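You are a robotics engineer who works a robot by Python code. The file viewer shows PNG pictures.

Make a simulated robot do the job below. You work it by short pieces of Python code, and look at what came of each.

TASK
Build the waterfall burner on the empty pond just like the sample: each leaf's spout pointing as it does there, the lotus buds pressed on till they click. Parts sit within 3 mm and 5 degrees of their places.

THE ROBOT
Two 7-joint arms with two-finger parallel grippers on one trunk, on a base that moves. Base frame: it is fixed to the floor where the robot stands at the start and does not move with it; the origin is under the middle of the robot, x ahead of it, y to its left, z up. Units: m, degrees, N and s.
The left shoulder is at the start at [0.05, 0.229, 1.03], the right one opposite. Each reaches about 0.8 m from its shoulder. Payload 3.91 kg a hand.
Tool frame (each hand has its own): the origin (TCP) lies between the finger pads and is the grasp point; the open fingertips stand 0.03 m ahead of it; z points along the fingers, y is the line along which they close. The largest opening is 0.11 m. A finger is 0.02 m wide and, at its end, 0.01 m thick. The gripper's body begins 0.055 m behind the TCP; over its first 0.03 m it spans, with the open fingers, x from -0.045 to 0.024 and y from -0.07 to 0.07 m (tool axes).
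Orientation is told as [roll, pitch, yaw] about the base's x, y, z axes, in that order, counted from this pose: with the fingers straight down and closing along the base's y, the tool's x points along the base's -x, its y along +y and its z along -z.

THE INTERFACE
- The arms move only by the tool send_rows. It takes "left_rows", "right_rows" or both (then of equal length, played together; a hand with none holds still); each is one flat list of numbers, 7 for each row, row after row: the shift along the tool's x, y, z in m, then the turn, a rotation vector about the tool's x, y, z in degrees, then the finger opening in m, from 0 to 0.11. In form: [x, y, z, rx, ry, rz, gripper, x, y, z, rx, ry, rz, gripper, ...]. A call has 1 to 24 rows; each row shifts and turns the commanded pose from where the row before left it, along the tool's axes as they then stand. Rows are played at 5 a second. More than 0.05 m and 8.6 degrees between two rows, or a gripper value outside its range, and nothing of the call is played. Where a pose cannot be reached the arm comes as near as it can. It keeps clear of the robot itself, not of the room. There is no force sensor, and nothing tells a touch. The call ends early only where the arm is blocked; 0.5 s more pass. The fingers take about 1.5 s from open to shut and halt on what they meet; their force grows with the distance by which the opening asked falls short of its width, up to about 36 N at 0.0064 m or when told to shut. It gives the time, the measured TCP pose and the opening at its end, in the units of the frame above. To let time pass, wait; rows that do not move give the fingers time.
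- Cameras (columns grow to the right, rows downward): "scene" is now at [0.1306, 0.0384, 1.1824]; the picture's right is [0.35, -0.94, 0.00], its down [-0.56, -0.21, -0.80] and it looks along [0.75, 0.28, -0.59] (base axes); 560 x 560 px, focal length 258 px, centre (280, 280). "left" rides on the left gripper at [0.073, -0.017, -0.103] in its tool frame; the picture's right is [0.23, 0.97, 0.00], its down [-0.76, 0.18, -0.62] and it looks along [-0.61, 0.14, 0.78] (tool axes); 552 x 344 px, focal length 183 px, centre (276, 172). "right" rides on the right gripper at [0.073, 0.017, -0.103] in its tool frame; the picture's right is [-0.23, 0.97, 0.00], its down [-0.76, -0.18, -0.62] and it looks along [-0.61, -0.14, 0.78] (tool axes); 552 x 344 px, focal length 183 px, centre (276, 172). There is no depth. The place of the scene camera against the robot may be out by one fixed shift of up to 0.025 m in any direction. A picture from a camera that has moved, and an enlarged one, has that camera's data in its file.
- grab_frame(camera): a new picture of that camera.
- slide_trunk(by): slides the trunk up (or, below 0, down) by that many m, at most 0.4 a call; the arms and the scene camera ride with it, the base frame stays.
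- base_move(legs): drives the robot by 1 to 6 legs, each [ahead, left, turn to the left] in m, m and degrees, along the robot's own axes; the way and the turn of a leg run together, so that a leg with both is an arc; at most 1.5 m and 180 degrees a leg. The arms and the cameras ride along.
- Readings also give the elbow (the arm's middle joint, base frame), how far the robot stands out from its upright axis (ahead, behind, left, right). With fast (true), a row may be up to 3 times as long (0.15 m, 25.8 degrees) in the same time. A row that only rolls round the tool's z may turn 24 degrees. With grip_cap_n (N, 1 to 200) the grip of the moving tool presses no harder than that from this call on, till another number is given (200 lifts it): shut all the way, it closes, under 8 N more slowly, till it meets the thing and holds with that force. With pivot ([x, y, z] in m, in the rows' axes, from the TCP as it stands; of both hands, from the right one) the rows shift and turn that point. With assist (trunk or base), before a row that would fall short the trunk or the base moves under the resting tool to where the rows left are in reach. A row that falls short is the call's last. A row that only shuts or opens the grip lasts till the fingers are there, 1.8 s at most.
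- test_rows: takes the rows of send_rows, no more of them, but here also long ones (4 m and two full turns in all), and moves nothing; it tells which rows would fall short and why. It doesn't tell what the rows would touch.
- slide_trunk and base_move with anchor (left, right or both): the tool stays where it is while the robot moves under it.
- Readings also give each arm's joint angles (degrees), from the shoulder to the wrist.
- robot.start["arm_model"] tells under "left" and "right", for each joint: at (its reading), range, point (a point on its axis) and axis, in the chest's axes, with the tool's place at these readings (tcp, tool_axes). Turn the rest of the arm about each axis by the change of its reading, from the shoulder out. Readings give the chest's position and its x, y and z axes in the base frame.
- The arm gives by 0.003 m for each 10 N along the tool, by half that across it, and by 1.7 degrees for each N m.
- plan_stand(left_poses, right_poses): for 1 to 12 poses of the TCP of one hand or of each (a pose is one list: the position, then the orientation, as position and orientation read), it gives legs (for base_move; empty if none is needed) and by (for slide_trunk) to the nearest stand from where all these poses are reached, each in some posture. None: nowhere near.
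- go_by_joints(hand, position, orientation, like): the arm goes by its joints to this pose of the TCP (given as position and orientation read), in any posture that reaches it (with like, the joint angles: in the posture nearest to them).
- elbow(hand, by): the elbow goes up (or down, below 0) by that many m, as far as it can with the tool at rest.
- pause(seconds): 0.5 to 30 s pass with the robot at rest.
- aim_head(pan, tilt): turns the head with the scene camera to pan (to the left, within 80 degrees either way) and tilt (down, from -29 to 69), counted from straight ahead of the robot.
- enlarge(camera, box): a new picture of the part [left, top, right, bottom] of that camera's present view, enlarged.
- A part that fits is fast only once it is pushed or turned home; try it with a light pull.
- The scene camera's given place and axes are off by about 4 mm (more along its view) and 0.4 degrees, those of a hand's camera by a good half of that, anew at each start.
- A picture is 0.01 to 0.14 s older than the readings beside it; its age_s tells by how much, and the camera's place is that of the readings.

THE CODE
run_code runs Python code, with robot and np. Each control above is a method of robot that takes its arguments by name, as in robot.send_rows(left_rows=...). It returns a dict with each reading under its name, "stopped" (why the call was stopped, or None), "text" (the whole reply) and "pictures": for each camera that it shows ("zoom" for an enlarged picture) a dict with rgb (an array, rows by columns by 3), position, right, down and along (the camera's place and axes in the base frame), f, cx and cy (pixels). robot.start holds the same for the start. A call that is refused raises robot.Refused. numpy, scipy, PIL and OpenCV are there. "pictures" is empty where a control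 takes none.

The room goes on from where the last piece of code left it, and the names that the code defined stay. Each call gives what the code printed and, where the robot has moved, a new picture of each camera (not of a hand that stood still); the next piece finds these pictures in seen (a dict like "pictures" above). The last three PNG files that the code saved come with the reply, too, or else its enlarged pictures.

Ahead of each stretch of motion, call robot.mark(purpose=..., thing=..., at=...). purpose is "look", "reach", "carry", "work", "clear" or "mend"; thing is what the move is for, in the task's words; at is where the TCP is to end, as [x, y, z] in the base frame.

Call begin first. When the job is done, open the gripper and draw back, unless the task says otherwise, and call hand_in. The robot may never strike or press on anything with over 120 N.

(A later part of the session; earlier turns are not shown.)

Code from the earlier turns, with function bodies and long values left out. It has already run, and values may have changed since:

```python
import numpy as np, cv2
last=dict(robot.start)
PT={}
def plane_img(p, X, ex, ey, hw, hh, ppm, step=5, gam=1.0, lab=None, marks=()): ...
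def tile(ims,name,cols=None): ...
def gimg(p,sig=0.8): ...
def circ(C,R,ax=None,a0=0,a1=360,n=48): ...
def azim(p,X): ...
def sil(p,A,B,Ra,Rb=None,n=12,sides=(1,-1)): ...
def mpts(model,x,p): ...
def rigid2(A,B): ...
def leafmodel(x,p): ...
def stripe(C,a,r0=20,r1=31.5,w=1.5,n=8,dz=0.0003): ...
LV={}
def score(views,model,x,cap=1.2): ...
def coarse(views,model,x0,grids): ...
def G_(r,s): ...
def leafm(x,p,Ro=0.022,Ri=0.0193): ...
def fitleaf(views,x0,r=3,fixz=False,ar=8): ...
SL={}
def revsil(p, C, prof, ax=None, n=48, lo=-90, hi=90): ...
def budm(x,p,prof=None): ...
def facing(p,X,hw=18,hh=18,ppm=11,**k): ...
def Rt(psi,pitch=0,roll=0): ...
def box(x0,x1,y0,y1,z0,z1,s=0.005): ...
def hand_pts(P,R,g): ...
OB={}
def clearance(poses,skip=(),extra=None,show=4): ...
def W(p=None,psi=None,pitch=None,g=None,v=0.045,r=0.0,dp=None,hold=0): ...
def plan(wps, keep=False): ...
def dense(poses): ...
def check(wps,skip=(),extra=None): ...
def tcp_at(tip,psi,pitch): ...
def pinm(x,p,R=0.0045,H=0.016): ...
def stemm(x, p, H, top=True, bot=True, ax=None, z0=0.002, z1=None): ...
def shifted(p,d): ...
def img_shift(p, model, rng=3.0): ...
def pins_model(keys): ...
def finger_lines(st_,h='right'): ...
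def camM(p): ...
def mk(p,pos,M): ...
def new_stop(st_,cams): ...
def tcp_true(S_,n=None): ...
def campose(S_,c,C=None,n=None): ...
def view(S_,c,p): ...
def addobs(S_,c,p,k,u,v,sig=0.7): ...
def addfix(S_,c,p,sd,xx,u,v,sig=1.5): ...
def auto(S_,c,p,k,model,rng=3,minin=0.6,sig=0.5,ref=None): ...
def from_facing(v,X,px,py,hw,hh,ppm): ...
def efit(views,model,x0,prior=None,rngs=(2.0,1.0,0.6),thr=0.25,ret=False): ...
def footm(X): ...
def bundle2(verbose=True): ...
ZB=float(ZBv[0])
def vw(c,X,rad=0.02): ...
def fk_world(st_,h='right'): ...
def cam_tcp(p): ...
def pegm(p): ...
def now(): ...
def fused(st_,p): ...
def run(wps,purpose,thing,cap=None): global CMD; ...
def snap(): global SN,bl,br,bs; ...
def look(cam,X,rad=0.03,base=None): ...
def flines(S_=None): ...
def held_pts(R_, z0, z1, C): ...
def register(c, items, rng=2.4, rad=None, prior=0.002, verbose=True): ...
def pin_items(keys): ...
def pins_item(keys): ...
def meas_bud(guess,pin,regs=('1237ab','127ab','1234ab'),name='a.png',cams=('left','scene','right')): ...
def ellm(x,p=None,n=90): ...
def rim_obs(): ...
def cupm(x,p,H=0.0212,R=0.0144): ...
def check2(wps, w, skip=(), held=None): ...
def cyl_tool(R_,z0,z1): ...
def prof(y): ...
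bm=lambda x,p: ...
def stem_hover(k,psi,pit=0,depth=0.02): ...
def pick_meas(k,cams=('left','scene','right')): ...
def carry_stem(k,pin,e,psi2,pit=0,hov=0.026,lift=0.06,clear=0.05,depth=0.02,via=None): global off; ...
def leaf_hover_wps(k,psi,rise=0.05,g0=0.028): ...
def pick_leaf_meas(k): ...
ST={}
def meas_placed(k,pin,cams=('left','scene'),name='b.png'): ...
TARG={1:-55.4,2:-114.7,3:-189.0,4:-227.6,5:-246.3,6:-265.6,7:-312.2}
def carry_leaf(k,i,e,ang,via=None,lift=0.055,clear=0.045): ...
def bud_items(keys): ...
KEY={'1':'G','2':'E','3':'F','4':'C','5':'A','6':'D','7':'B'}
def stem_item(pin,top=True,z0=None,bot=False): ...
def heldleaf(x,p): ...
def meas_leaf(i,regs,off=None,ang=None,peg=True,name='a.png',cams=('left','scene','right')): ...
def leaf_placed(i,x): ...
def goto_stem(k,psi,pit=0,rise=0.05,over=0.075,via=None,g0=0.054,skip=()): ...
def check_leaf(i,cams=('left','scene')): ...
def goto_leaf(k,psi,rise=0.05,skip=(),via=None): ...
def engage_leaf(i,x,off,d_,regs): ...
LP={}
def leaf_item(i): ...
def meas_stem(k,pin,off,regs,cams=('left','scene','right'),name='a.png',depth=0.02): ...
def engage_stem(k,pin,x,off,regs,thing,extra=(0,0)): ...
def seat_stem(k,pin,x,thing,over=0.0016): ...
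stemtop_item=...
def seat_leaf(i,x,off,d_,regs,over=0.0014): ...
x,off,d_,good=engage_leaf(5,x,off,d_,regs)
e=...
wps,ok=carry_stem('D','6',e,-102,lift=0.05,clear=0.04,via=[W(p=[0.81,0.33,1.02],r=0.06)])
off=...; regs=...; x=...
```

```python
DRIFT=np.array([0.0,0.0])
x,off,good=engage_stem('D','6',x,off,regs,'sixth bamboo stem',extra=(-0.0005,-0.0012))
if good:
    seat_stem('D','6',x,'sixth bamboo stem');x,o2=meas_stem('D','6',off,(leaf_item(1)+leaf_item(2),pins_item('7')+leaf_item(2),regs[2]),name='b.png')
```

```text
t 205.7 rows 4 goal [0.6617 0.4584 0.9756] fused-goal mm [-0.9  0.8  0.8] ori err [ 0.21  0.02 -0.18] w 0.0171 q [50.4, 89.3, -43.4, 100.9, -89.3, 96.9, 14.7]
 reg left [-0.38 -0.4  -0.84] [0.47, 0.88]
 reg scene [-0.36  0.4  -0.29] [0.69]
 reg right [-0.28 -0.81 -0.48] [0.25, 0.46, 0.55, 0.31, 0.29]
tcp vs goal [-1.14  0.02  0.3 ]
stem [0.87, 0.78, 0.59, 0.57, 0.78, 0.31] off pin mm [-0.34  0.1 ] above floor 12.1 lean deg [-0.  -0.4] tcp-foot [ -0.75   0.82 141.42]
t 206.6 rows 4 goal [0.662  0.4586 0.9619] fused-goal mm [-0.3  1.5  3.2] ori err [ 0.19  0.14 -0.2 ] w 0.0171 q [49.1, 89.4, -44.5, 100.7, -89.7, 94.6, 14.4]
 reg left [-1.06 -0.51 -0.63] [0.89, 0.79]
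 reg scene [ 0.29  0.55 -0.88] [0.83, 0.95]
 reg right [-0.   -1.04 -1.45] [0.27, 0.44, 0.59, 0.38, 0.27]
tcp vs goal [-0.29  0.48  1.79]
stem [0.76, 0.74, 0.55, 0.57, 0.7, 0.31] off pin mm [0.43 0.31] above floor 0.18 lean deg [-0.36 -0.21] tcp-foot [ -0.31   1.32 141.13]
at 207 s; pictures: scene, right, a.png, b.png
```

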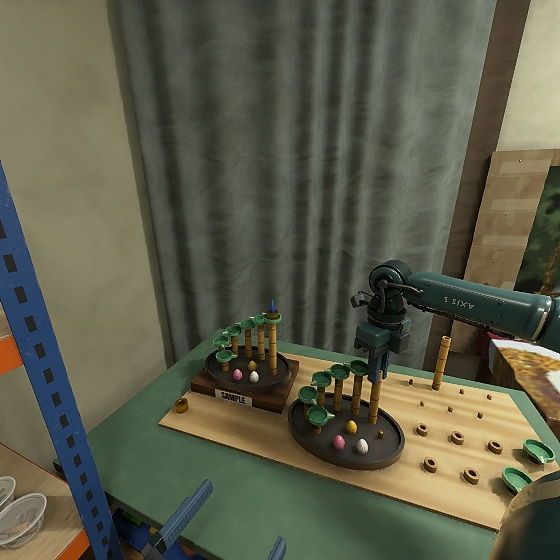

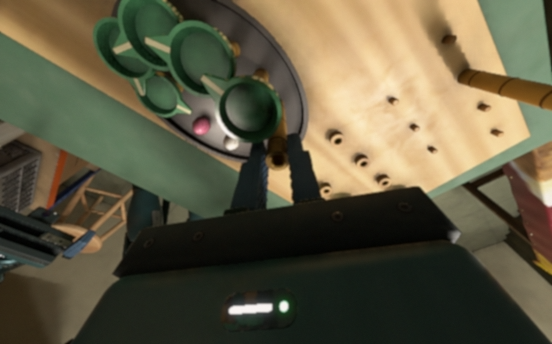

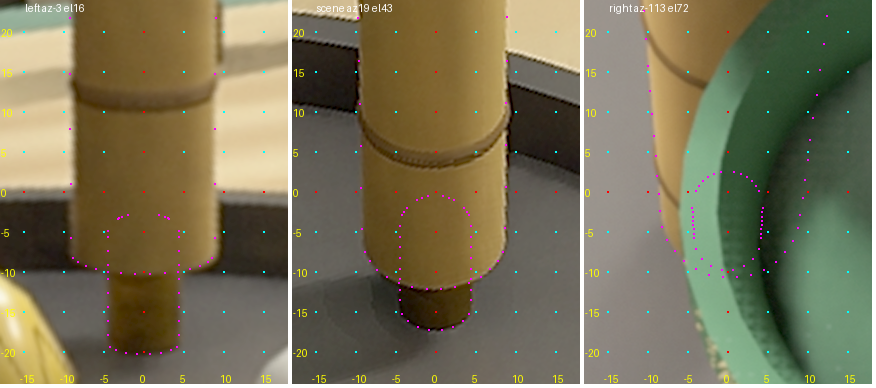

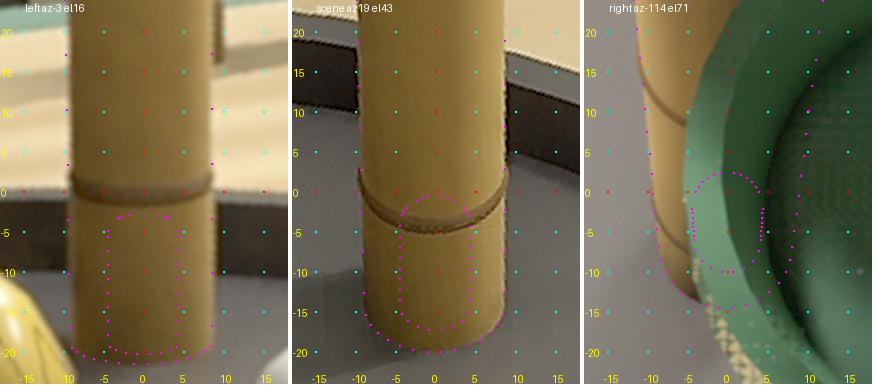

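```python
wps,ok=goto_leaf('F3',-19,rise=0.05,skip=('D','p6'))
if ok:
    r=run(wps,'reach','leaf',cap=10);e,ang=pick_leaf_meas('F3');print(last['right_elbow'])
    register('left',leaf_item(1)+leaf_item(2));register('scene',leaf_item(2)+leaf_item(1));meas_placed('D','6');check_leaf(5)
```

```text
18 rows; every row is in reach {'L5': 6.1, 'F3': 9.2, 'F3s': 16.1, 'A': 17.9, 'cone': 31.3}
20 rows; every row is in reach {'L5': 6.1, 'F3s': 14.1, 'A': 17.9, 'board': 19.9, 'cone': 31.3}
t 210.8 rows 18 goal [0.7053 0.2168 0.8747] fused-goal mm [-0.2 -0.4  0. ] ori err [ 0.2  -0.04 -0.07] w 0.0534 q [65.6, 128.9, -94.5, 113.5, -84.7, 62.2, -97.1]
leaf F3 [0.94] angle -171.6 true-goal mm [-0.74 -0.97  0.39]
[0.5697, -0.0145, 1.2002]
 reg left [-0.76 -0.59 -0.72] [0.85, 0.87]
 reg scene [-0.23  0.3  -0.27] [0.97, 0.95]
placed D [0.69, 0.93] foot off [0.27 0.14 0.5 ] lean [ 0.12 -0.  ] top off [  0.54   0.13 131.66]
leaf 5 [0.61, 0.95] off pin mm [-0.    0.03] rim above floor 125.8 want 125.5 angle err -0.11 tilt [0.1 0.2]
at 211 s; pictures: scene, right, a.png, b.png
```

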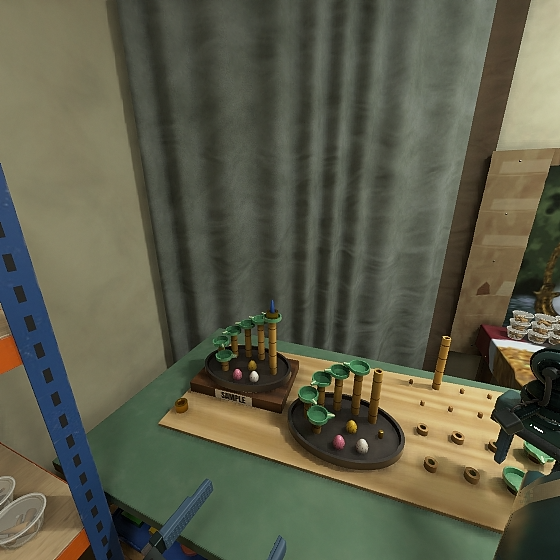

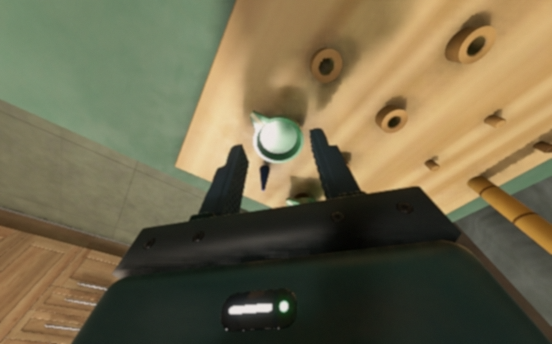

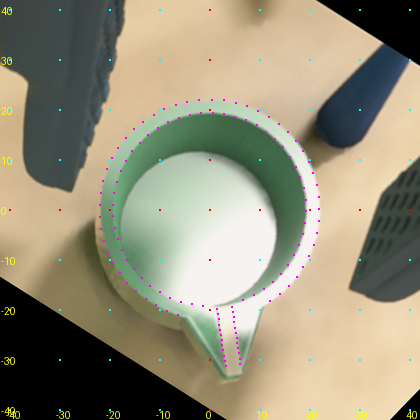

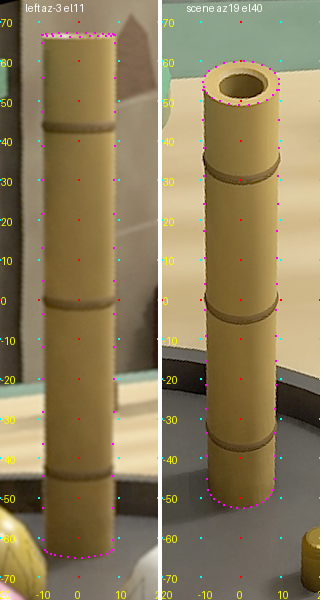

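```python
wps,ok=carry_leaf('F3',6,e,ang,lift=0.04,clear=0.03,via=[W(p=[0.69,0.32,1.03],psi=-75,r=0.06)])
if ok:
    r=run(wps,'carry','leaf',cap=10);del OB['F3'],OB['F3s']
    regs=(stemtop_item('6',0.05)+leaf_item(3),stemtop_item('6',0.08,False)+leaf_item(2)+leaf_item(3),leaf_item(5)+leaf_item(3)+leaf_item(1))
    x,off,d_=meas_leaf(6,regs)
```

```text
22 rows; every row is in reach {'board': 1.6, 'D': 6.5, 'L5': 18.5, 'cone': 26.9, 'A': 37.1}
t 216.5 rows 22 goal [0.6622 0.4576 1.008 ] fused-goal mm [-0.7 -0.2 -1. ] ori err [0.13 0.16 0.  ] w 0.043 q [45.4, 88.1, -32.2, 100.1, -89.2, 103.1, 25.5]
 reg left [-0.67 -0.49 -0.81] [0.59, 0.73]
 reg scene [-0.36  0.07 -0.12] [1.0, 0.98, 0.89]
 reg right [-0.23 -0.41 -1.18] [0.22, 0.59, 0.65]
tcp vs goal [-0.98 -0.61 -2.16]
leaf [0.43, 0.36, 0.62] peg off mm [-0.24 -0.22] rim above stem 30.41 angle err 0.39 tilt [-0.82 -0.67] peg [23.3] tcp-rim [-0.46 -0.73 21.43]
at 217 s; pictures: scene, right, a.png
```

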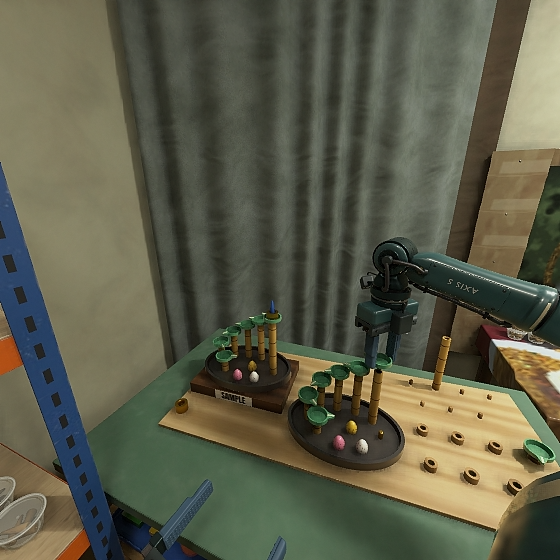

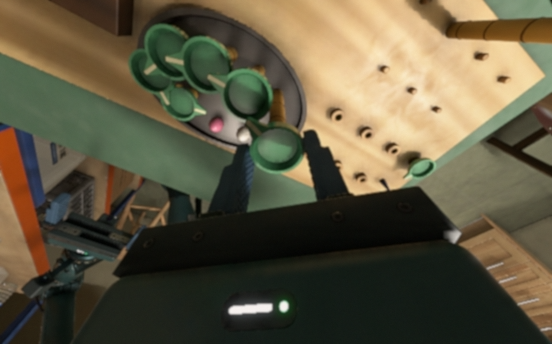

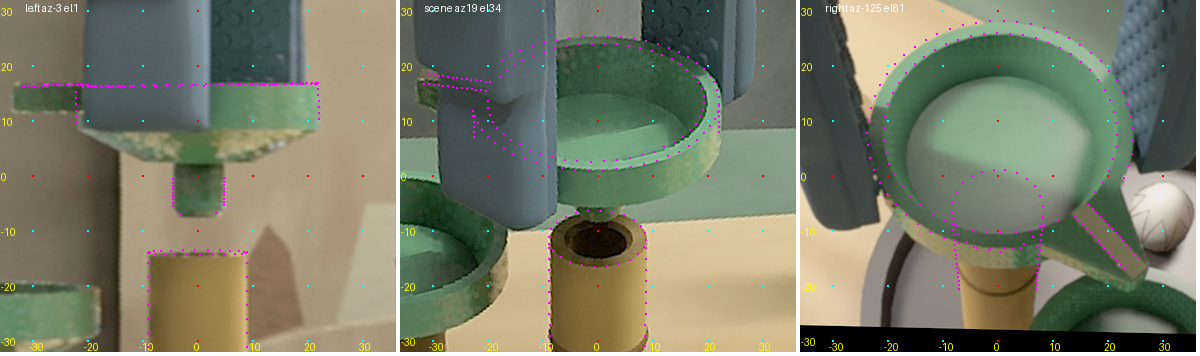

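```python
d_[0]=0.0;d_[1]=0.0005
regs=(stemtop_item('6',0.05,False)+leaf_item(3),stemtop_item('6',0.09,False)+leaf_item(2)+leaf_item(3),leaf_item(4)+leaf_item(3)+leaf_item(1))
x,off,d_,good=engage_leaf(6,x,off,d_,regs)
if good:x=seat_leaf(6,x,off,d_,regs)
```

```text
t 217.8 rows 4 goal [0.6622 0.4571 0.9971] fused-goal mm [-1.   0.4  1.1] ori err [ 0.11  0.15 -0.06] w 0.043 q [44.2, 88.8, -33.1, 100.6, -88.9, 101.0, 26.0]
 reg left [-0.06 -0.37 -0.83] [0.95, 0.73]
 reg scene [-0.33  0.08 -0.15] [0.9, 0.98, 0.88]
 reg right [-0.04 -0.94 -0.92] [0.48, 0.48, 0.73]
tcp vs goal [-1.07 -0.56  0.23]
leaf [0.46, 0.54, 0.72] peg off mm [-0.81 -0.74] rim above stem 21.28 angle err -0.21 tilt [-0.27  0.02] peg [] tcp-rim [-0.27 -0.44 22.04]
at 218 s; pictures: scene, right, a.png
```

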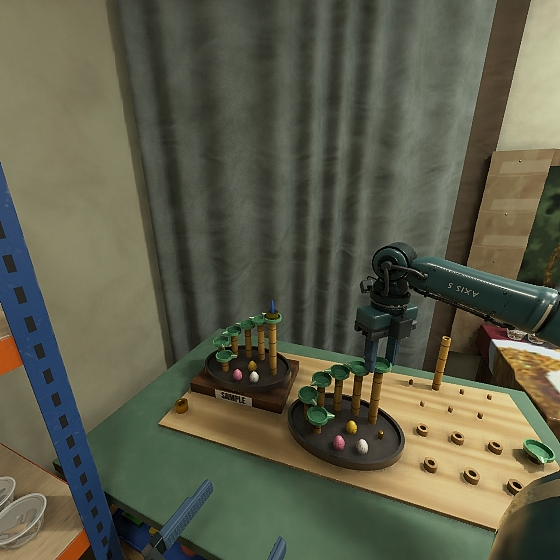

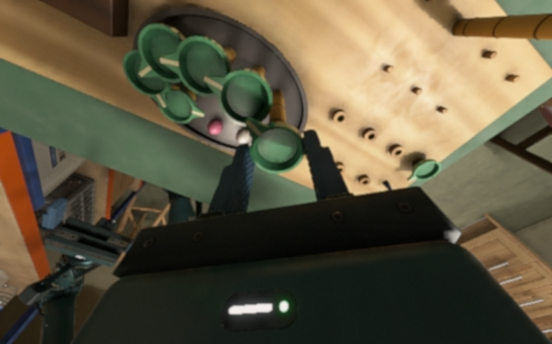

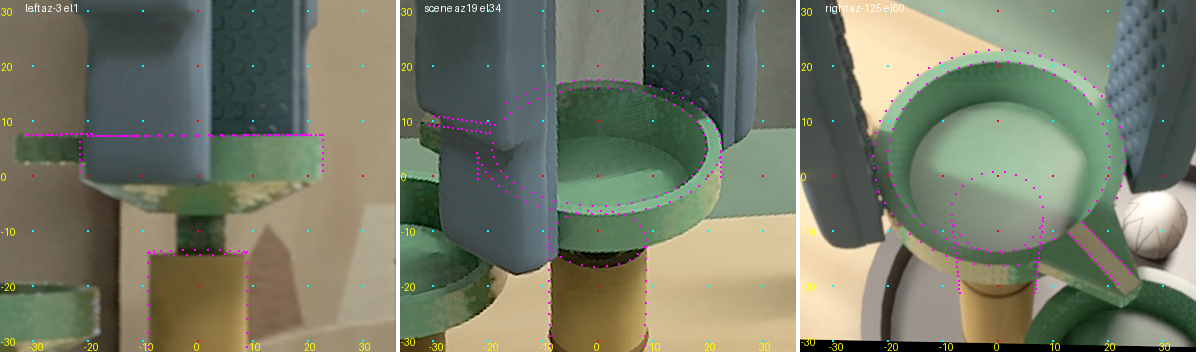

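```python
h=x[2]-ST['6'][2]-0.0140
run([W(dp=[0.0007,0.0006,-0.0005],v=0.002),W(dp=[0,0,-(h+0.0012-0.0005)],v=0.0025)],'carry','leaf')
x,off,d_=meas_leaf(6,regs,off,peg=False,name='b.png');leaf_placed(6,x)
```

```text
t 219.0 rows 5 goal [0.6629 0.4577 0.9886] fused-goal mm [0.1 0.2 2.2] ori err [ 0.18  0.22 -0.06] w 0.043 q [43.3, 89.2, -33.9, 100.5, -89.1, 99.3, 25.6]
 reg left [-0.22 -0.45 -0.82] [0.85, 0.73]
 reg scene [-0.36  0.07 -0.28] [0.8, 0.97, 0.89]
 reg right [-0.47 -0.82 -1.03] [0.27, 0.56, 0.66]
tcp vs goal [-0.35 -0.62  1.14]
leaf [0.29, 0.51, 0.7] peg off mm [ 0.67 -0.26] rim above stem 13.61 angle err 0.01 tilt [-0.29  0.19] peg [] tcp-rim [-0.41 -0.38 22.14]
at 219 s; pictures: scene, right, b.png
```

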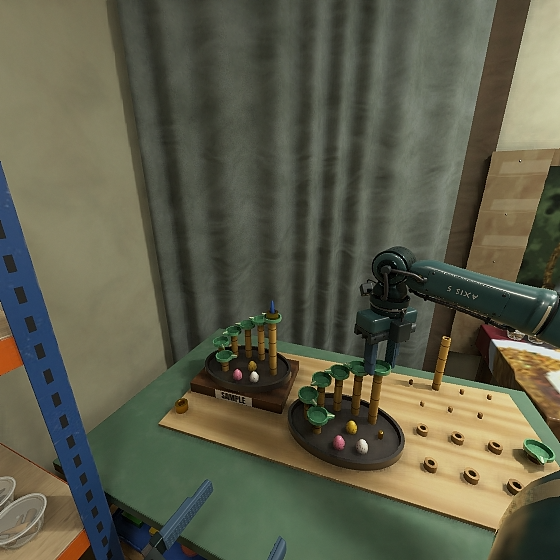

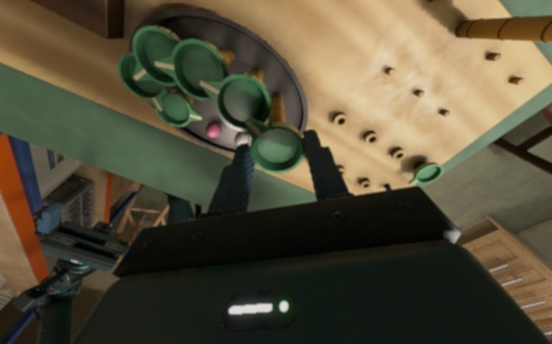

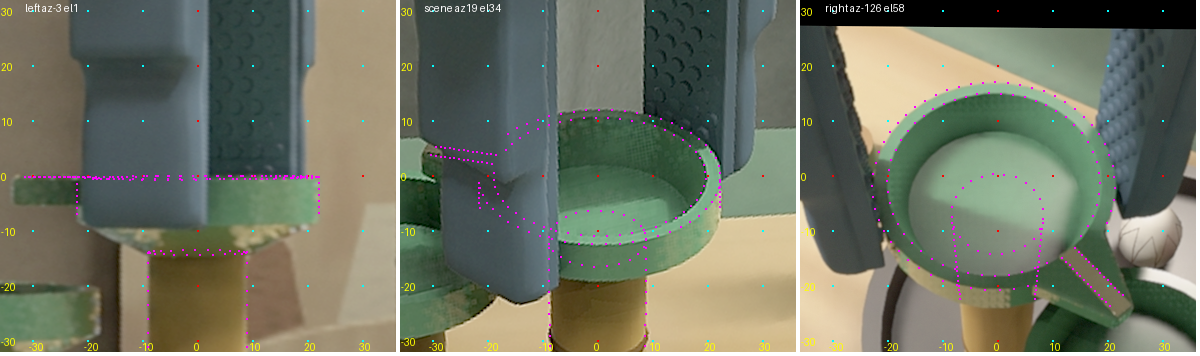

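```python
wps,ok=goto_stem('B',-5,rise=0.05,over=0.07,skip=('L6','L6s'))
if ok:
    r=run(wps,'reach','tallest bamboo stem',cap=12);e=pick_meas('B')
    register('left',leaf_item(1)+leaf_item(2));register('scene',leaf_item(2)+leaf_item(1))
    for i in(5,6):LP[i]=check_leaf(i)[:4]
```

```text
20 rows; every row is in reach {'B': 9.7, 'L5': 11.7, 'D': 17.2, 'A': 30.0, 'L5s': 39.4}
23 rows; every row is in reach {'L5': 11.7, 'D': 17.2, 'A': 30.0, 'L5s': 39.4, 'L4': 44.1}
t 223.7 rows 20 goal [0.8918 0.3836 0.996 ] fused-goal mm [-2.8  0.8 -0.1] ori err [ 0.08 -0.06 -0.14] w 0.0344 q [62.3, 77.9, -32.4, 42.9, -116.8, 105.6, -135.5]
 reg right [ 0.15 -0.93 -1.12] [0.88, 0.5]
true-goal mm [-2.68 -0.16 -1.23]
 reg left [-0.94 -0.64 -0.58] [0.87, 0.89]
 reg scene [-0.11  0.34 -0.33] [0.96, 0.94]
leaf 5 [0.65, 0.74] off pin mm [0.58 0.32] rim above floor 125.3 want 125.5 angle err -1.07 tilt [-0.5  0.1]
leaf 6 [0.84, 0.94] off pin mm [ 0.92 -0.06] rim above floor 145.8 want 145.5 angle err -0.48 tilt [0.2 0.7]
at 224 s; pictures: scene, right, a.png
```

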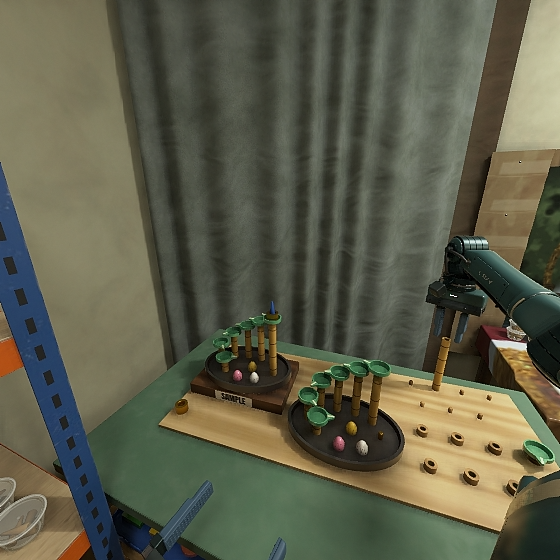

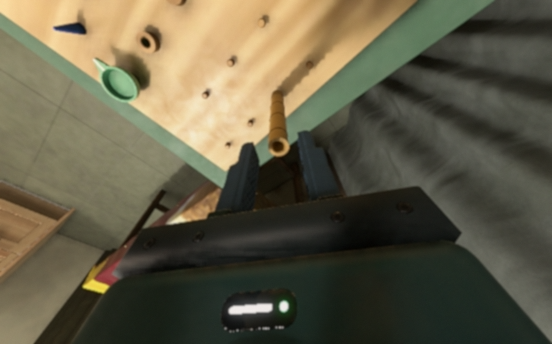

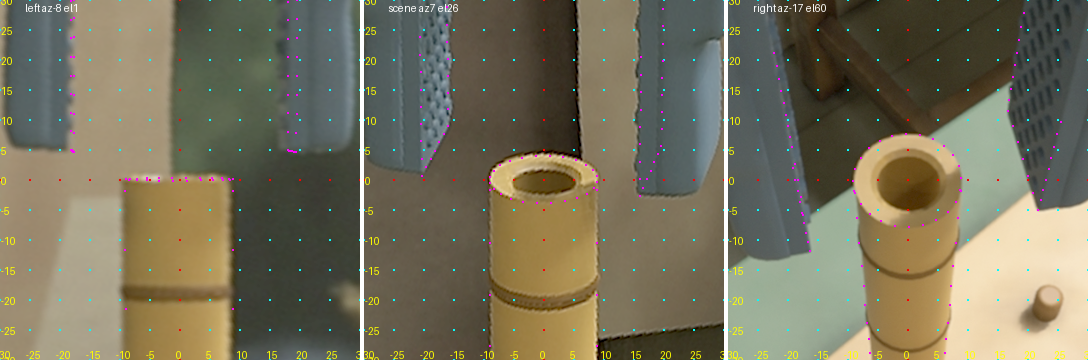

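```python
e[:2]*=0.85
wps,ok=carry_stem('B','7',e,46,lift=0.06,clear=0.035,via=[W(p=[0.69,0.345,1.045],psi=35,r=0.06)])
if ok:
    r=run(wps,'carry','tallest bamboo stem',cap=12);del OB['B']
    regs=(pins_item('7')+leaf_item(1),pins_item('7')+leaf_item(2),leaf_item(1)+leaf_item(2)+bud_items('abc'))
    x,off=meas_stem('B','7',off,regs)
```

```text
19 rows; every row is in reach {'board': 2.3, 'p7': 9.2, 'L6': 9.9, 'D': 21.5, 'p6': 27.7}
t 229.3 rows 19 goal [0.635  0.4277 1.0065] fused-goal mm [-0.9  0.  -0.4] ori err [ 0.05 -0.22 -0.03] w 0.0169 q [51.5, 97.0, -43.0, 110.2, -83.0, 96.5, -129.4]
 reg left [-0.41 -0.39 -0.8 ] [0.72, 0.81]
 reg scene [ 0.31  0.56 -0.96] [0.64, 0.95]
 reg right [ 0.6  -0.49 -1.09] [0.81, 0.77, 0.33, 0.25, 0.46]
tcp vs goal [-0.26 -0.44 -1.51]
stem [0.78, 0.85, 0.81, 0.61, 0.74, 0.52] off pin mm [0.64 0.33] above floor 20.76 lean deg [-0.21  0.02] tcp-foot [ -0.9   -0.77 161.84]
at 229 s; pictures: scene, right, a.png
```

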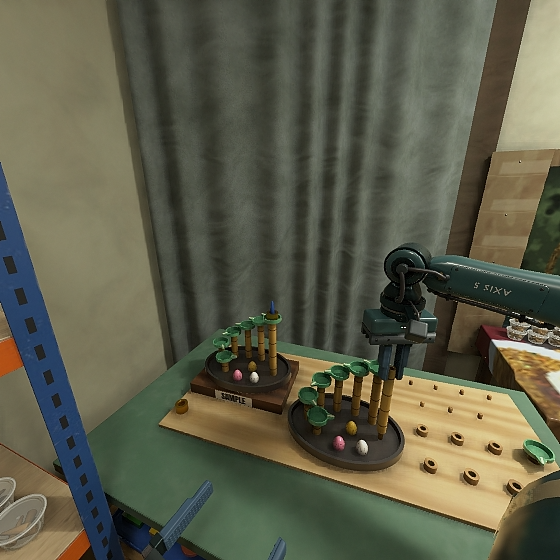

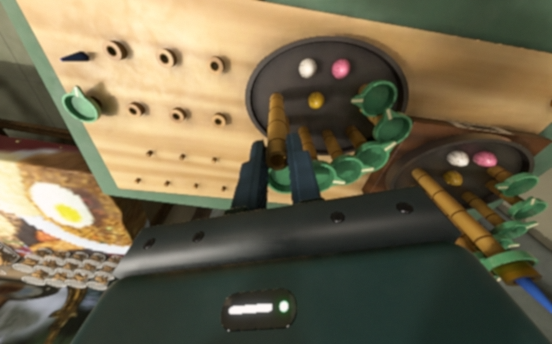

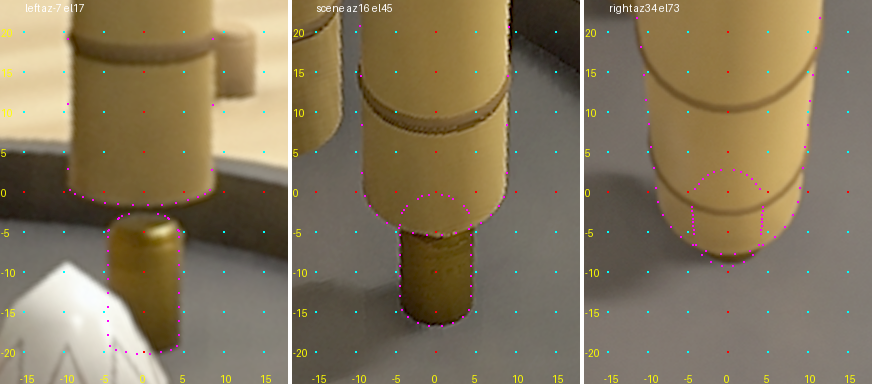

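```python
def spoutm(x,p):
    C=np.array(x[:3]);a=x[3]
    return [circ(C,0.022,a0=a+25,a1=a+335,n=50),stripe(C,a,n=10)]
# the sample's leaves with the present calibration
SLn={}
for i in(1,2,3,4,5):
    g=np.r_[SL[i][:2]+[-0.002,-0.003],0.8988+0.02*(i-1),SL[i][3],0,0];Vv=[vw(c,g[:3],0.036) for c in('left','scene')]
    x_=coarse(Vv,heldleaf,g,{0:G_(3,0.6),1:G_(3,0.6),2:G_(1.2,0.6)});x_,inl=efit(Vv,heldleaf,x_,prior=lambda y:y[4:6]/0.003,rngs=(0.9,0.7,0.6));SLn[i]=x_[:4];print(i,x_[:4],inl)
angS,R2,t2,e_=rigid2([PT['p%d'%i] for i in SLn],[SLn[i] for i in SLn]);print('sample frame',angS,t2,(e_*1e3).round(2).ravel())
S7=np.r_[R2@PT['p7'][:2]+t2,np.mean([SLn[i][2]+0.01995*(7-i) for i in SLn])];print(S7)
vr=vw('right',S7+[0,0,0.012],0.04);vs_=vw('scene',S7+[0,0,0.015],0.04)
mk7=lambda a:[stripe(S7,a,n=8)[0],circ(S7,0.022,n=60)[0]]
tile([facing(v,S7+[0,0,0.015],42,42,7,marks=mk7(47.8),gam=0.6,step=10) for v in(vr,vs_)],'a.png')
```

```text
1 [  0.5276   0.8099   0.8981 -55.4037] [0.71, 0.9]
2 [   0.5443    0.8464    0.918  -114.5759] [0.69, 0.86]
3 [  0.5839   0.8405   0.9377 171.4762] [0.53, 0.85]
4 [  0.6107   0.8106   0.9578 133.406 ] [0.73, 0.71]
5 [  0.627    0.7742   0.9777 113.9714] [0.91, 0.69]
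sample frame 0.06062749263668767 [-0.0311  0.276 ] [-0.04  0.15 -0.05  0.06 -0.1  -0.31  0.12  0.07  0.07  0.03]
[0.6034 0.7044 1.0177]
at 229 s; pictures: a.png
```

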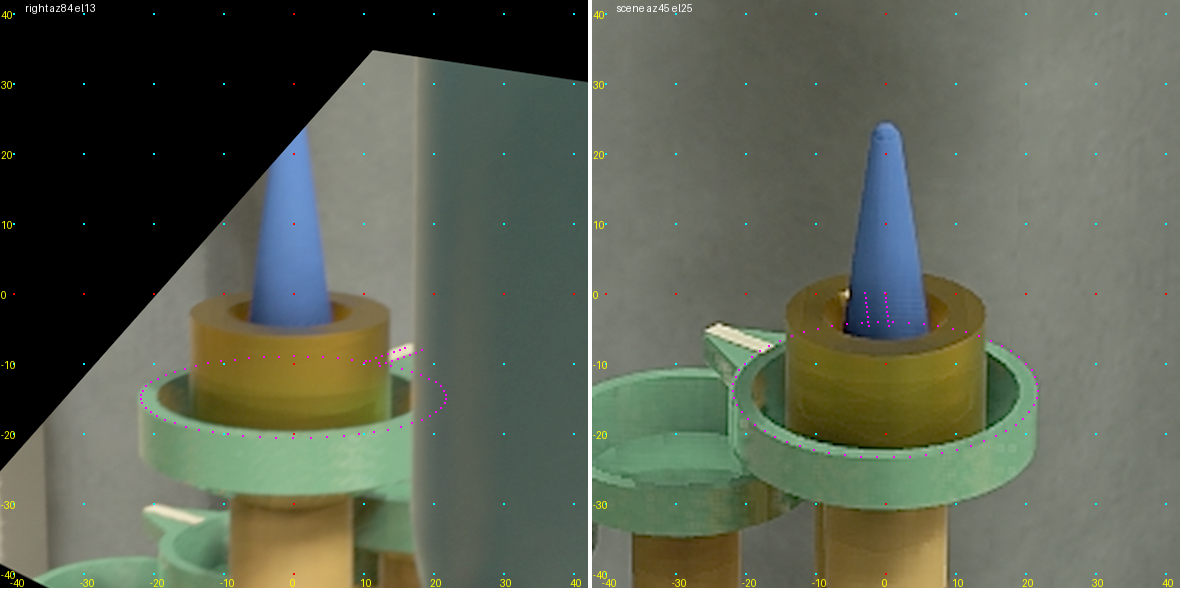

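```python
vr=vw('right',S7+[0.008,0,0.003],0.022)
az_=azim(vr,S7)
def m7(x,p):
    C=np.array(x[:3]);return [circ(C,0.022,a0=az_-110,a1=az_+45,n=30),circ(C,0.0193,a0=az_-110,a1=az_+50,n=30),sil(p,C-[0,0,0.001],C-[0,0,0.007],0.022,n=6,sides=(1,-1)),sil(p,C+[0,0,0.002],C+[0,0,0.011],0.0143,n=8),sil(p,C-[0,0,0.02],C-[0,0,0.026],0.009,n=4)]
x_=coarse([vr],m7,S7,{0:G_(1.5,0.3),2:G_(1.5,0.3)});x_,inl=efit([vr],m7,x_,prior=lambda y:[(y[1]-S7[1])/0.0003],rngs=(0.6,0.5));print((x_-S7)*1e3,inl)
ims=[facing(vr,S7+[0.012,0,0.003],14,9,19,marks=[stripe(x_,a,r0=20,r1=33,n=14)[0]]+mpts(m7,x_,vr),gam=0.7,step=50,lab='%.1f'%a) for a in(42.8,47.8,52.8)]
tile(ims,'a.png')
```

```text
[-0.4774  0.0258  0.1873] [0.78]
at 229 s; pictures: a.png
```

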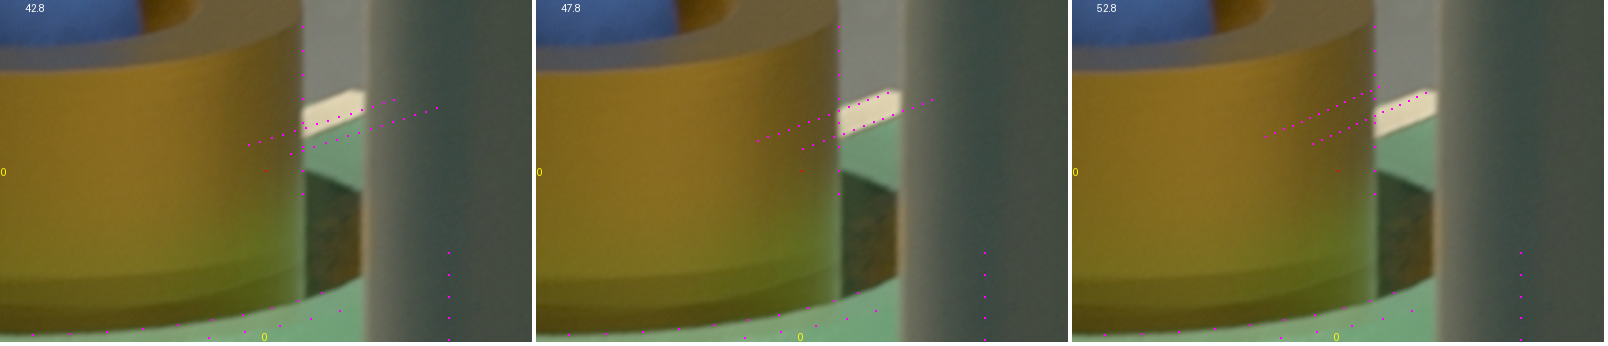

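```python
x,off,good=engage_stem('B','7',x,off,regs,'tallest bamboo stem',extra=(0,-0.0003))
print(good)
if good:
    seat_stem('B','7',x,'tallest bamboo stem')
    r_=meas_stem('B','7',off,(leaf_item(1)+leaf_item(2),leaf_item(2)+leaf_item(1),regs[2]),name='b.png')
```

```text
t 230.5 rows 4 goal [0.6343 0.4271 0.9972] fused-goal mm [-0.8  0.1  0.2] ori err [ 0.03 -0.28 -0.02] w 0.0169 q [50.8, 97.4, -44.1, 110.7, -83.3, 94.6, -129.4]
 reg left [-0.53 -0.44 -0.8 ] [0.36, 0.84]
 reg scene [ 0.1  0.4 -0.6] [0.36, 0.95]
 reg right [ 0.44 -0.31 -0.82] [0.8, 0.74, 0.31, 0.4, 0.5]
tcp vs goal [-0.41 -0.21 -0.61]
stem [0.8, 0.85, 0.74, 0.57, 0.76, 0.53] off pin mm [ 0.1  -0.03] above floor 12.58 lean deg [-0.43  0.09] tcp-foot [ -1.14  -0.82 161.67]
True
t 231.6 rows 4 goal [0.6345 0.4274 0.983 ] fused-goal mm [-0.9  0.7  1. ] ori err [-0.02 -0.32 -0.13] w 0.0168 q [49.7, 97.6, -45.6, 111.0, -84.1, 92.1, -129.4]
 reg left [-1.09 -0.6  -0.49] [0.87, 0.87]
 reg scene [-0.09  0.3  -0.33] [0.95, 0.93]
 reg right [ 0.38 -0.42 -0.19] [0.8, 0.73, 0.35, 0.29, 0.42]
tcp vs goal [-0.56  0.28  0.81]
stem [0.59, 0.85, 0.9, 0.39, 0.8, 0.53] off pin mm [0.26 0.47] above floor 0.13 lean deg [-0.3   0.21] tcp-foot [ -1.3   -0.52 161.36]
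at 232 s; pictures: scene, right, a.png, b.png
```

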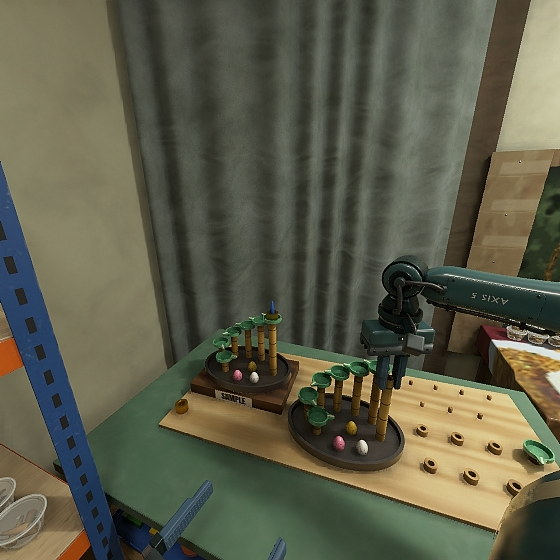

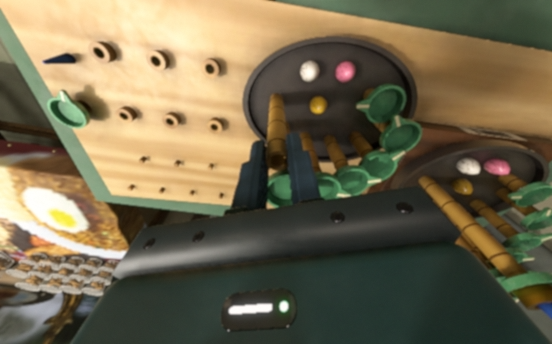

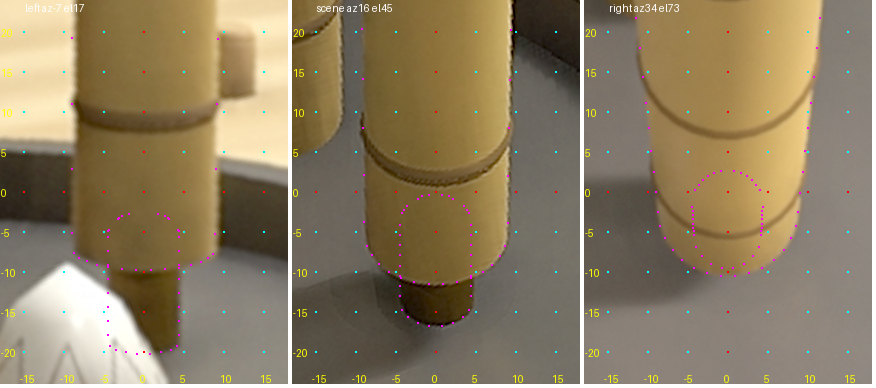

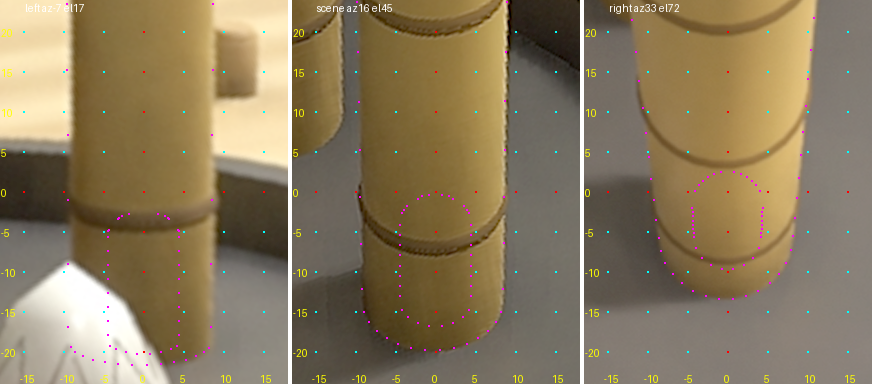

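```python
wps,ok=goto_leaf('B4',25,rise=0.05,skip=('B','p7'))
print(ok)
for w in wps: print(w)
print(LV['B4'], KEY, TARG)
print({k:(np.round(v,4) if not isinstance(v,dict) else v) for k,v in ST.items()})
import inspect
```

```text
16 rows; every row is in reach {'B4': 9.3, 'L6': 12.2, 'B4s': 20.4, 'D': 23.5, 'board': 36.0}
18 rows; every row is in reach {'L6': 12.2, 'B4s': 18.9, 'board': 20.0, 'D': 23.5, 'L5': 36.7}
True
{'p': None, 'psi': None, 'pitch': None, 'g': 0.028, 'v': 0.045, 'r': 0.0, 'dp': None, 'hold': 0}
{'p': array([0.6345, 0.4274, 1.033 ]), 'psi': None, 'pitch': None, 'g': None, 'v': 0.022, 'r': 0.025, 'dp': None, 'hold': 0}
{'p': array([0.8055, 0.1912, 0.973 ]), 'psi': 25, 'pitch': 0, 'g': 0.054, 'v': 0.045, 'r': 0.03, 'dp': None, 'hold': 0}
{'p': array([0.8055, 0.1912, 0.8948]), 'psi': None, 'pitch': None, 'g': None, 'v': 0.02, 'r': 0.005, 'dp': None, 'hold': 0}
{'p': array([0.8055, 0.1912, 0.8748]), 'psi': None, 'pitch': None, 'g': None, 'v': 0.007, 'r': 0.0, 'dp': None, 'hold': 0}
[   0.8055    0.1912    0.8368 -171.7553] {'1': 'G', '2': 'E', '3': 'F', '4': 'C', '5': 'A', '6': 'D', '7': 'B'} {1: -55.4, 2: -114.7, 3: -189.0, 4: -227.6, 5: -246.3, 6: -265.6, 7: -312.2}
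{'1': array([0.5599, 0.5332, 0.8542]), '2': array([0.5763, 0.569 , 0.874 ]), '3': array([0.6161, 0.5634, 0.8938]), '4': array([0.6422, 0.5339, 0.914 ]), '5': array([0.6592, 0.497 , 0.934 ]), '6': array([0.6622, 0.4576, 0.954 ])}
at 232 s; pictures: scene
```

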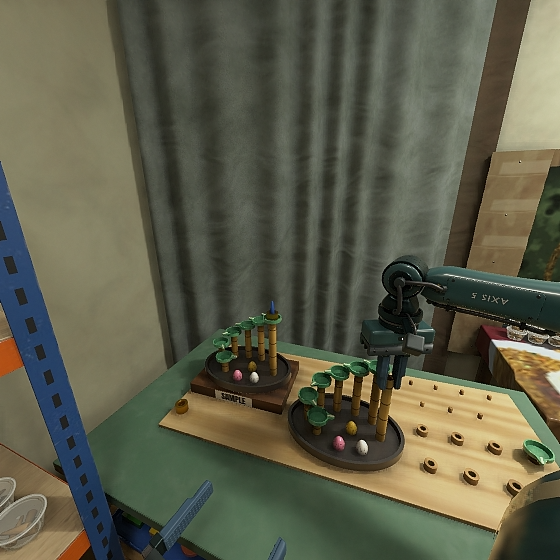

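```python
poses,end=plan(wps);D=dense(poses)
print([ (np.round(p,3).tolist(),round(g,3)) for p,R,g in D[::max(1,len(D)//14)]])
c=clearance([d for d in D if d[2]>0.027],(),None,8);print(c)
if c.get('B',99)>2:
    run(wps,'reach','leaf',cap=10)
    e,ang=pick_leaf_meas('B4')
    register('left',leaf_item(1)+leaf_item(2));register('scene',leaf_item(2)+leaf_item(1))
    meas_placed('B','7')
```

```text
[([0.634, 0.427, 0.983], np.float64(0.028)), ([0.634, 0.427, 1.004], np.float64(0.028)), ([0.64, 0.42, 1.027], np.float64(0.029)), ([0.656, 0.398, 1.024], np.float64(0.031)), ([0.672, 0.375, 1.02], np.float64(0.034)), ([0.689, 0.352, 1.014], np.float64(0.036)), ([0.706, 0.329, 1.008], np.float64(0.039)), ([0.722, 0.306, 1.002], np.float64(0.041)), ([0.739, 0.283, 0.996], np.float64(0.044)), ([0.756, 0.26, 0.991], np.float64(0.046)), ([0.772, 0.237, 0.985], np.float64(0.049)), ([0.789, 0.214, 0.979], np.float64(0.052)), ([0.799, 0.2, 0.965], np.float64(0.053)), ([0.805, 0.192, 0.948], np.float64(0.054)), ([0.805, 0.191, 0.928], np.float64(0.054)), ([0.805, 0.191, 0.908], np.float64(0.054)), ([0.805, 0.191, 0.888], np.float64(0.054)), ([0.805, 0.191, 0.875], np.float64(0.054))]
{'B': 4.4, 'B4': 9.3, 'L6': 12.2, 'B4s': 20.4, 'D': 23.5, 'board': 36.0, 'L5': 36.7, 'L6s': 43.4}
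t 235.5 rows 16 goal [0.8055 0.1912 0.8748] fused-goal mm [-0.3  0.3  0.2] ori err [ 0.21 -0.27  0.22] w 0.0538 q [63.6, 121.0, -94.7, 88.0, -74.0, 63.2, -161.5]
leaf B4 [0.85] angle -171.7 true-goal mm [-0.44 -0.16  1.21]
 reg left [-0.85 -0.59 -0.67] [0.85, 0.88]
 reg scene [-0.11  0.28 -0.4 ] [0.98, 0.96]
placed B [0.66, 0.96] foot off [0.12 0.45 0.13] lean [ 0.1  -0.02] top off [  0.37   0.39 151.24]
at 235 s; pictures: scene, right, a.png, b.png
```

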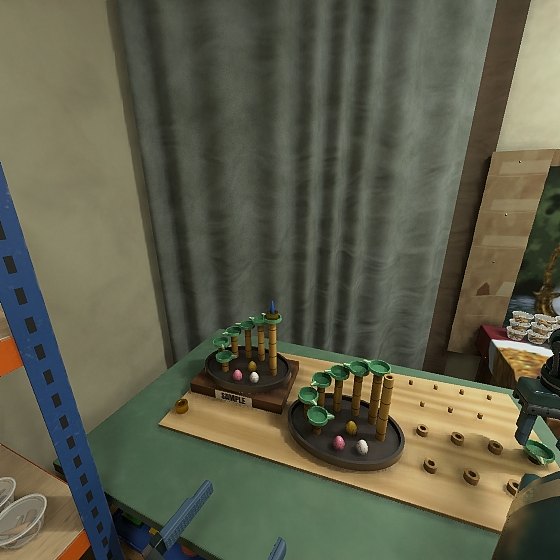

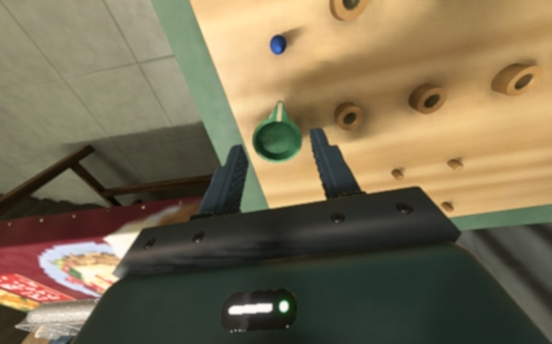

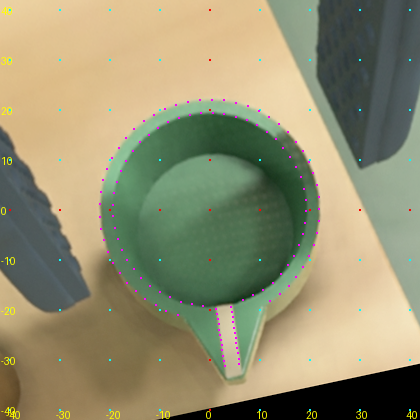

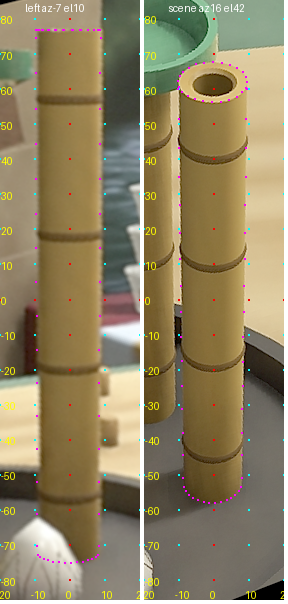

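```python
X=LV['B4'].copy();v=vw('right',X[:3],0.04)
xl,inl=efit([v],lambda x,p:leafm(x,p),X,prior=lambda y:[(y[2]-X[2])/0.001],rngs=(1.5,0.8,0.6));print(xl,inl, (xl[:3]-X[:3])*1e3)
fl=lambda y,p:[circ(xl[:3]-[0,0,y[0]],y[1],a0=-70,a1=70,n=30)]
y=coarse([v],fl,[0.008,0.015],{0:G_(3,0.5),1:G_(2,0.5)});y,inl=efit([v],fl,y,rngs=(0.8,0.6));print('floor depth,R',y*1e3,inl)
im1=plane_img(v,xl[:3]-[0,0,y[0]],np.array([0,-1.,0]),np.array([1.,0,0]),28,28,8,step=5,marks=[circ(xl[:3]-[0,0,y[0]],y[1])[0]],gam=0.7)
vc=vw('right',PT['cone']-[0,0,0.015],0.03)
Cb=np.r_[PT['cone'][:2],ZB]
im2=plane_img(vc,Cb,np.array([0,-1.,0]),np.array([1.,0,0]),20,20,11,step=5,marks=[circ(Cb,0.006)[0],circ(PT['cone'],0.002,n=12)[0]],gam=0.6)
tile([im1,im2],'a.png')
wps,ok=carry_leaf('B4',7,e,ang,lift=0.04,clear=0.03,via=[W(p=[0.74,0.28,1.04],psi=-45,r=0.06)])
print(ok)
for w in wps:print(w)
```

```text
[   0.8056    0.1916    0.8358 -171.7451] [0.85] [ 0.0882  0.4277 -0.9881]
floor depth,R [ 8.4038 16.3174] [0.97]
28 rows; every row is in reach {'board': 0.8, 'B': 6.1, 'L6': 18.3, 'D': 36.5, 'cone': 40.5}
True
{'p': array([0.8059, 0.1913, 0.8666]), 'psi': None, 'pitch': None, 'g': None, 'v': 0.008, 'r': 0.003, 'dp': None, 'hold': 0}
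{'p': array([0.8059, 0.1913, 0.8576]), 'psi': None, 'pitch': None, 'g': None, 'v': 0.007, 'r': 0.0, 'dp': None, 'hold': 0}
{'p': None, 'psi': None, 'pitch': None, 'g': 0.0, 'v': 0.045, 'r': 0.0, 'dp': None, 'hold': 0}
{'p': array([0.8059, 0.1913, 0.8736]), 'psi': None, 'pitch': None, 'g': None, 'v': 0.008, 'r': 0.002, 'dp': None, 'hold': 0}
{'p': array([0.8059, 0.1913, 0.8976]), 'psi': None, 'pitch': None, 'g': None, 'v': 0.02, 'r': 0.025, 'dp': None, 'hold': 0}
{'p': [0.74, 0.28, 1.04], 'psi': -45, 'pitch': None, 'g': None, 'v': 0.045, 'r': 0.06, 'dp': None, 'hold': 0}
{'p': array([0.6353, 0.4281, 1.0576]), 'psi': np.float64(-115.45830711109832), 'pitch': None, 'g': None, 'v': 0.045, 'r': 0.02, 'dp': None, 'hold': 0}
{'p': array([0.6353, 0.4281, 1.0456]), 'psi': None, 'pitch': None, 'g': None, 'v': 0.016, 'r': 0.004, 'dp': None, 'hold': 0}
{'p': array([0.6353, 0.4281, 1.0276]), 'psi': None, 'pitch': None, 'g': None, 'v': 0.006, 'r': 0.0, 'dp': None, 'hold': 0}
at 235 s; pictures: scene, a.png
```

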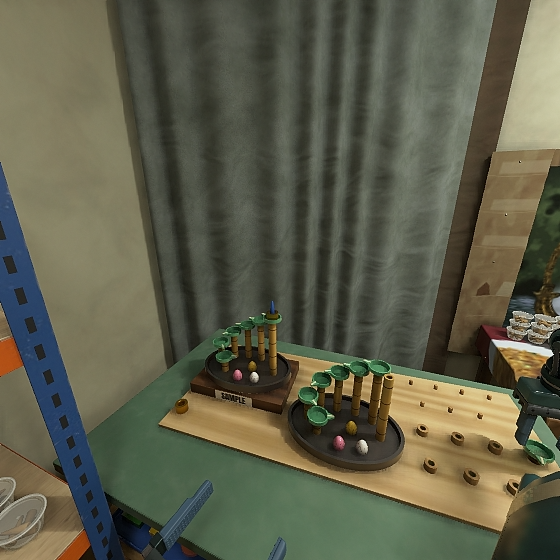

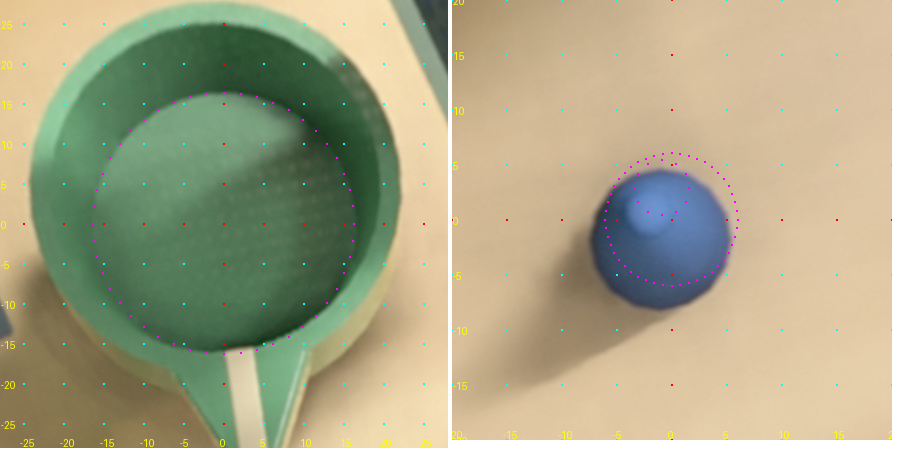

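```python
cm=lambda y,p:[circ([y[0],y[1],ZB],y[2],n=40)]
y=coarse([vc],cm,[Cb[0]-0.0018,Cb[1]+0.001,0.0063],{0:G_(1,0.25),1:G_(1,0.25)});y,inl=efit([vc],cm,y,rngs=(0.6,0.5));print('cone base',y,inl)
PT['cone0']=np.r_[y[:2],ZB];CONE_R=y[2]
run(wps,'carry','leaf',cap=10)
del OB['B4'],OB['B4s']
regs=(leaf_item(1)+leaf_item(2)+stemtop_item('7',L=0.03,top=False),stemtop_item('7',L=0.03)+leaf_item(5)+leaf_item(2),leaf_item(5)+leaf_item(4))
```

```text
cone base [0.7387 0.178  0.0064] [1.0]
t 243.0 rows 28 goal [0.6353 0.4281 1.0276] fused-goal mm [-0.1 -0.3  0.5] ori err [-0.23 -0.07 -0.11] w 0.0415 q [15.1, 113.6, -17.3, 108.6, -68.3, 82.1, 27.1]
at 243 s; pictures: scene, right
```

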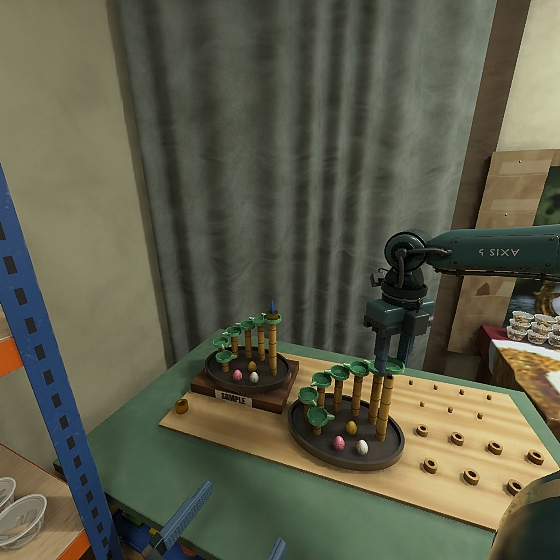

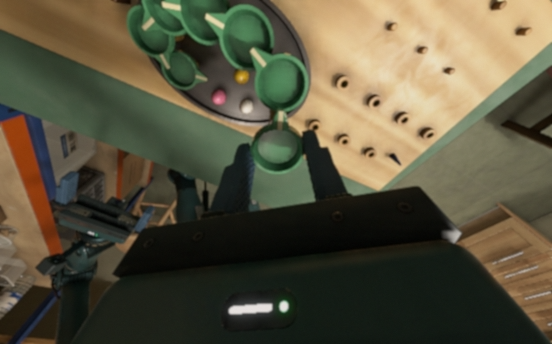

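```python
regs=(stemtop_item('7',L=0.03,top=False)+leaf_item(1)+leaf_item(2),stemtop_item('7',L=0.03)+leaf_item(5),leaf_item(6)+leaf_item(5))
x,off,d_=meas_leaf(7,regs)
```

```text
reg left [-0.16 -0.33 -0.89] [1.0, 0.77, 0.82]
 reg scene [-0.3   0.17 -0.22] [0.93, 0.83]
 reg right [ 0.09 -0.   -1.04] [0.11, 0.69]
tcp vs goal [-0.03 -0.26 -0.54]
leaf [0.39, 0.47, 0.86] peg off mm [-0.47 -0.63] rim above stem 30.98 angle err -0.28 tilt [0.14 0.54] peg [23.7] tcp-rim [ 0.22  0.43 22.47]
at 243 s; pictures: a.png
```

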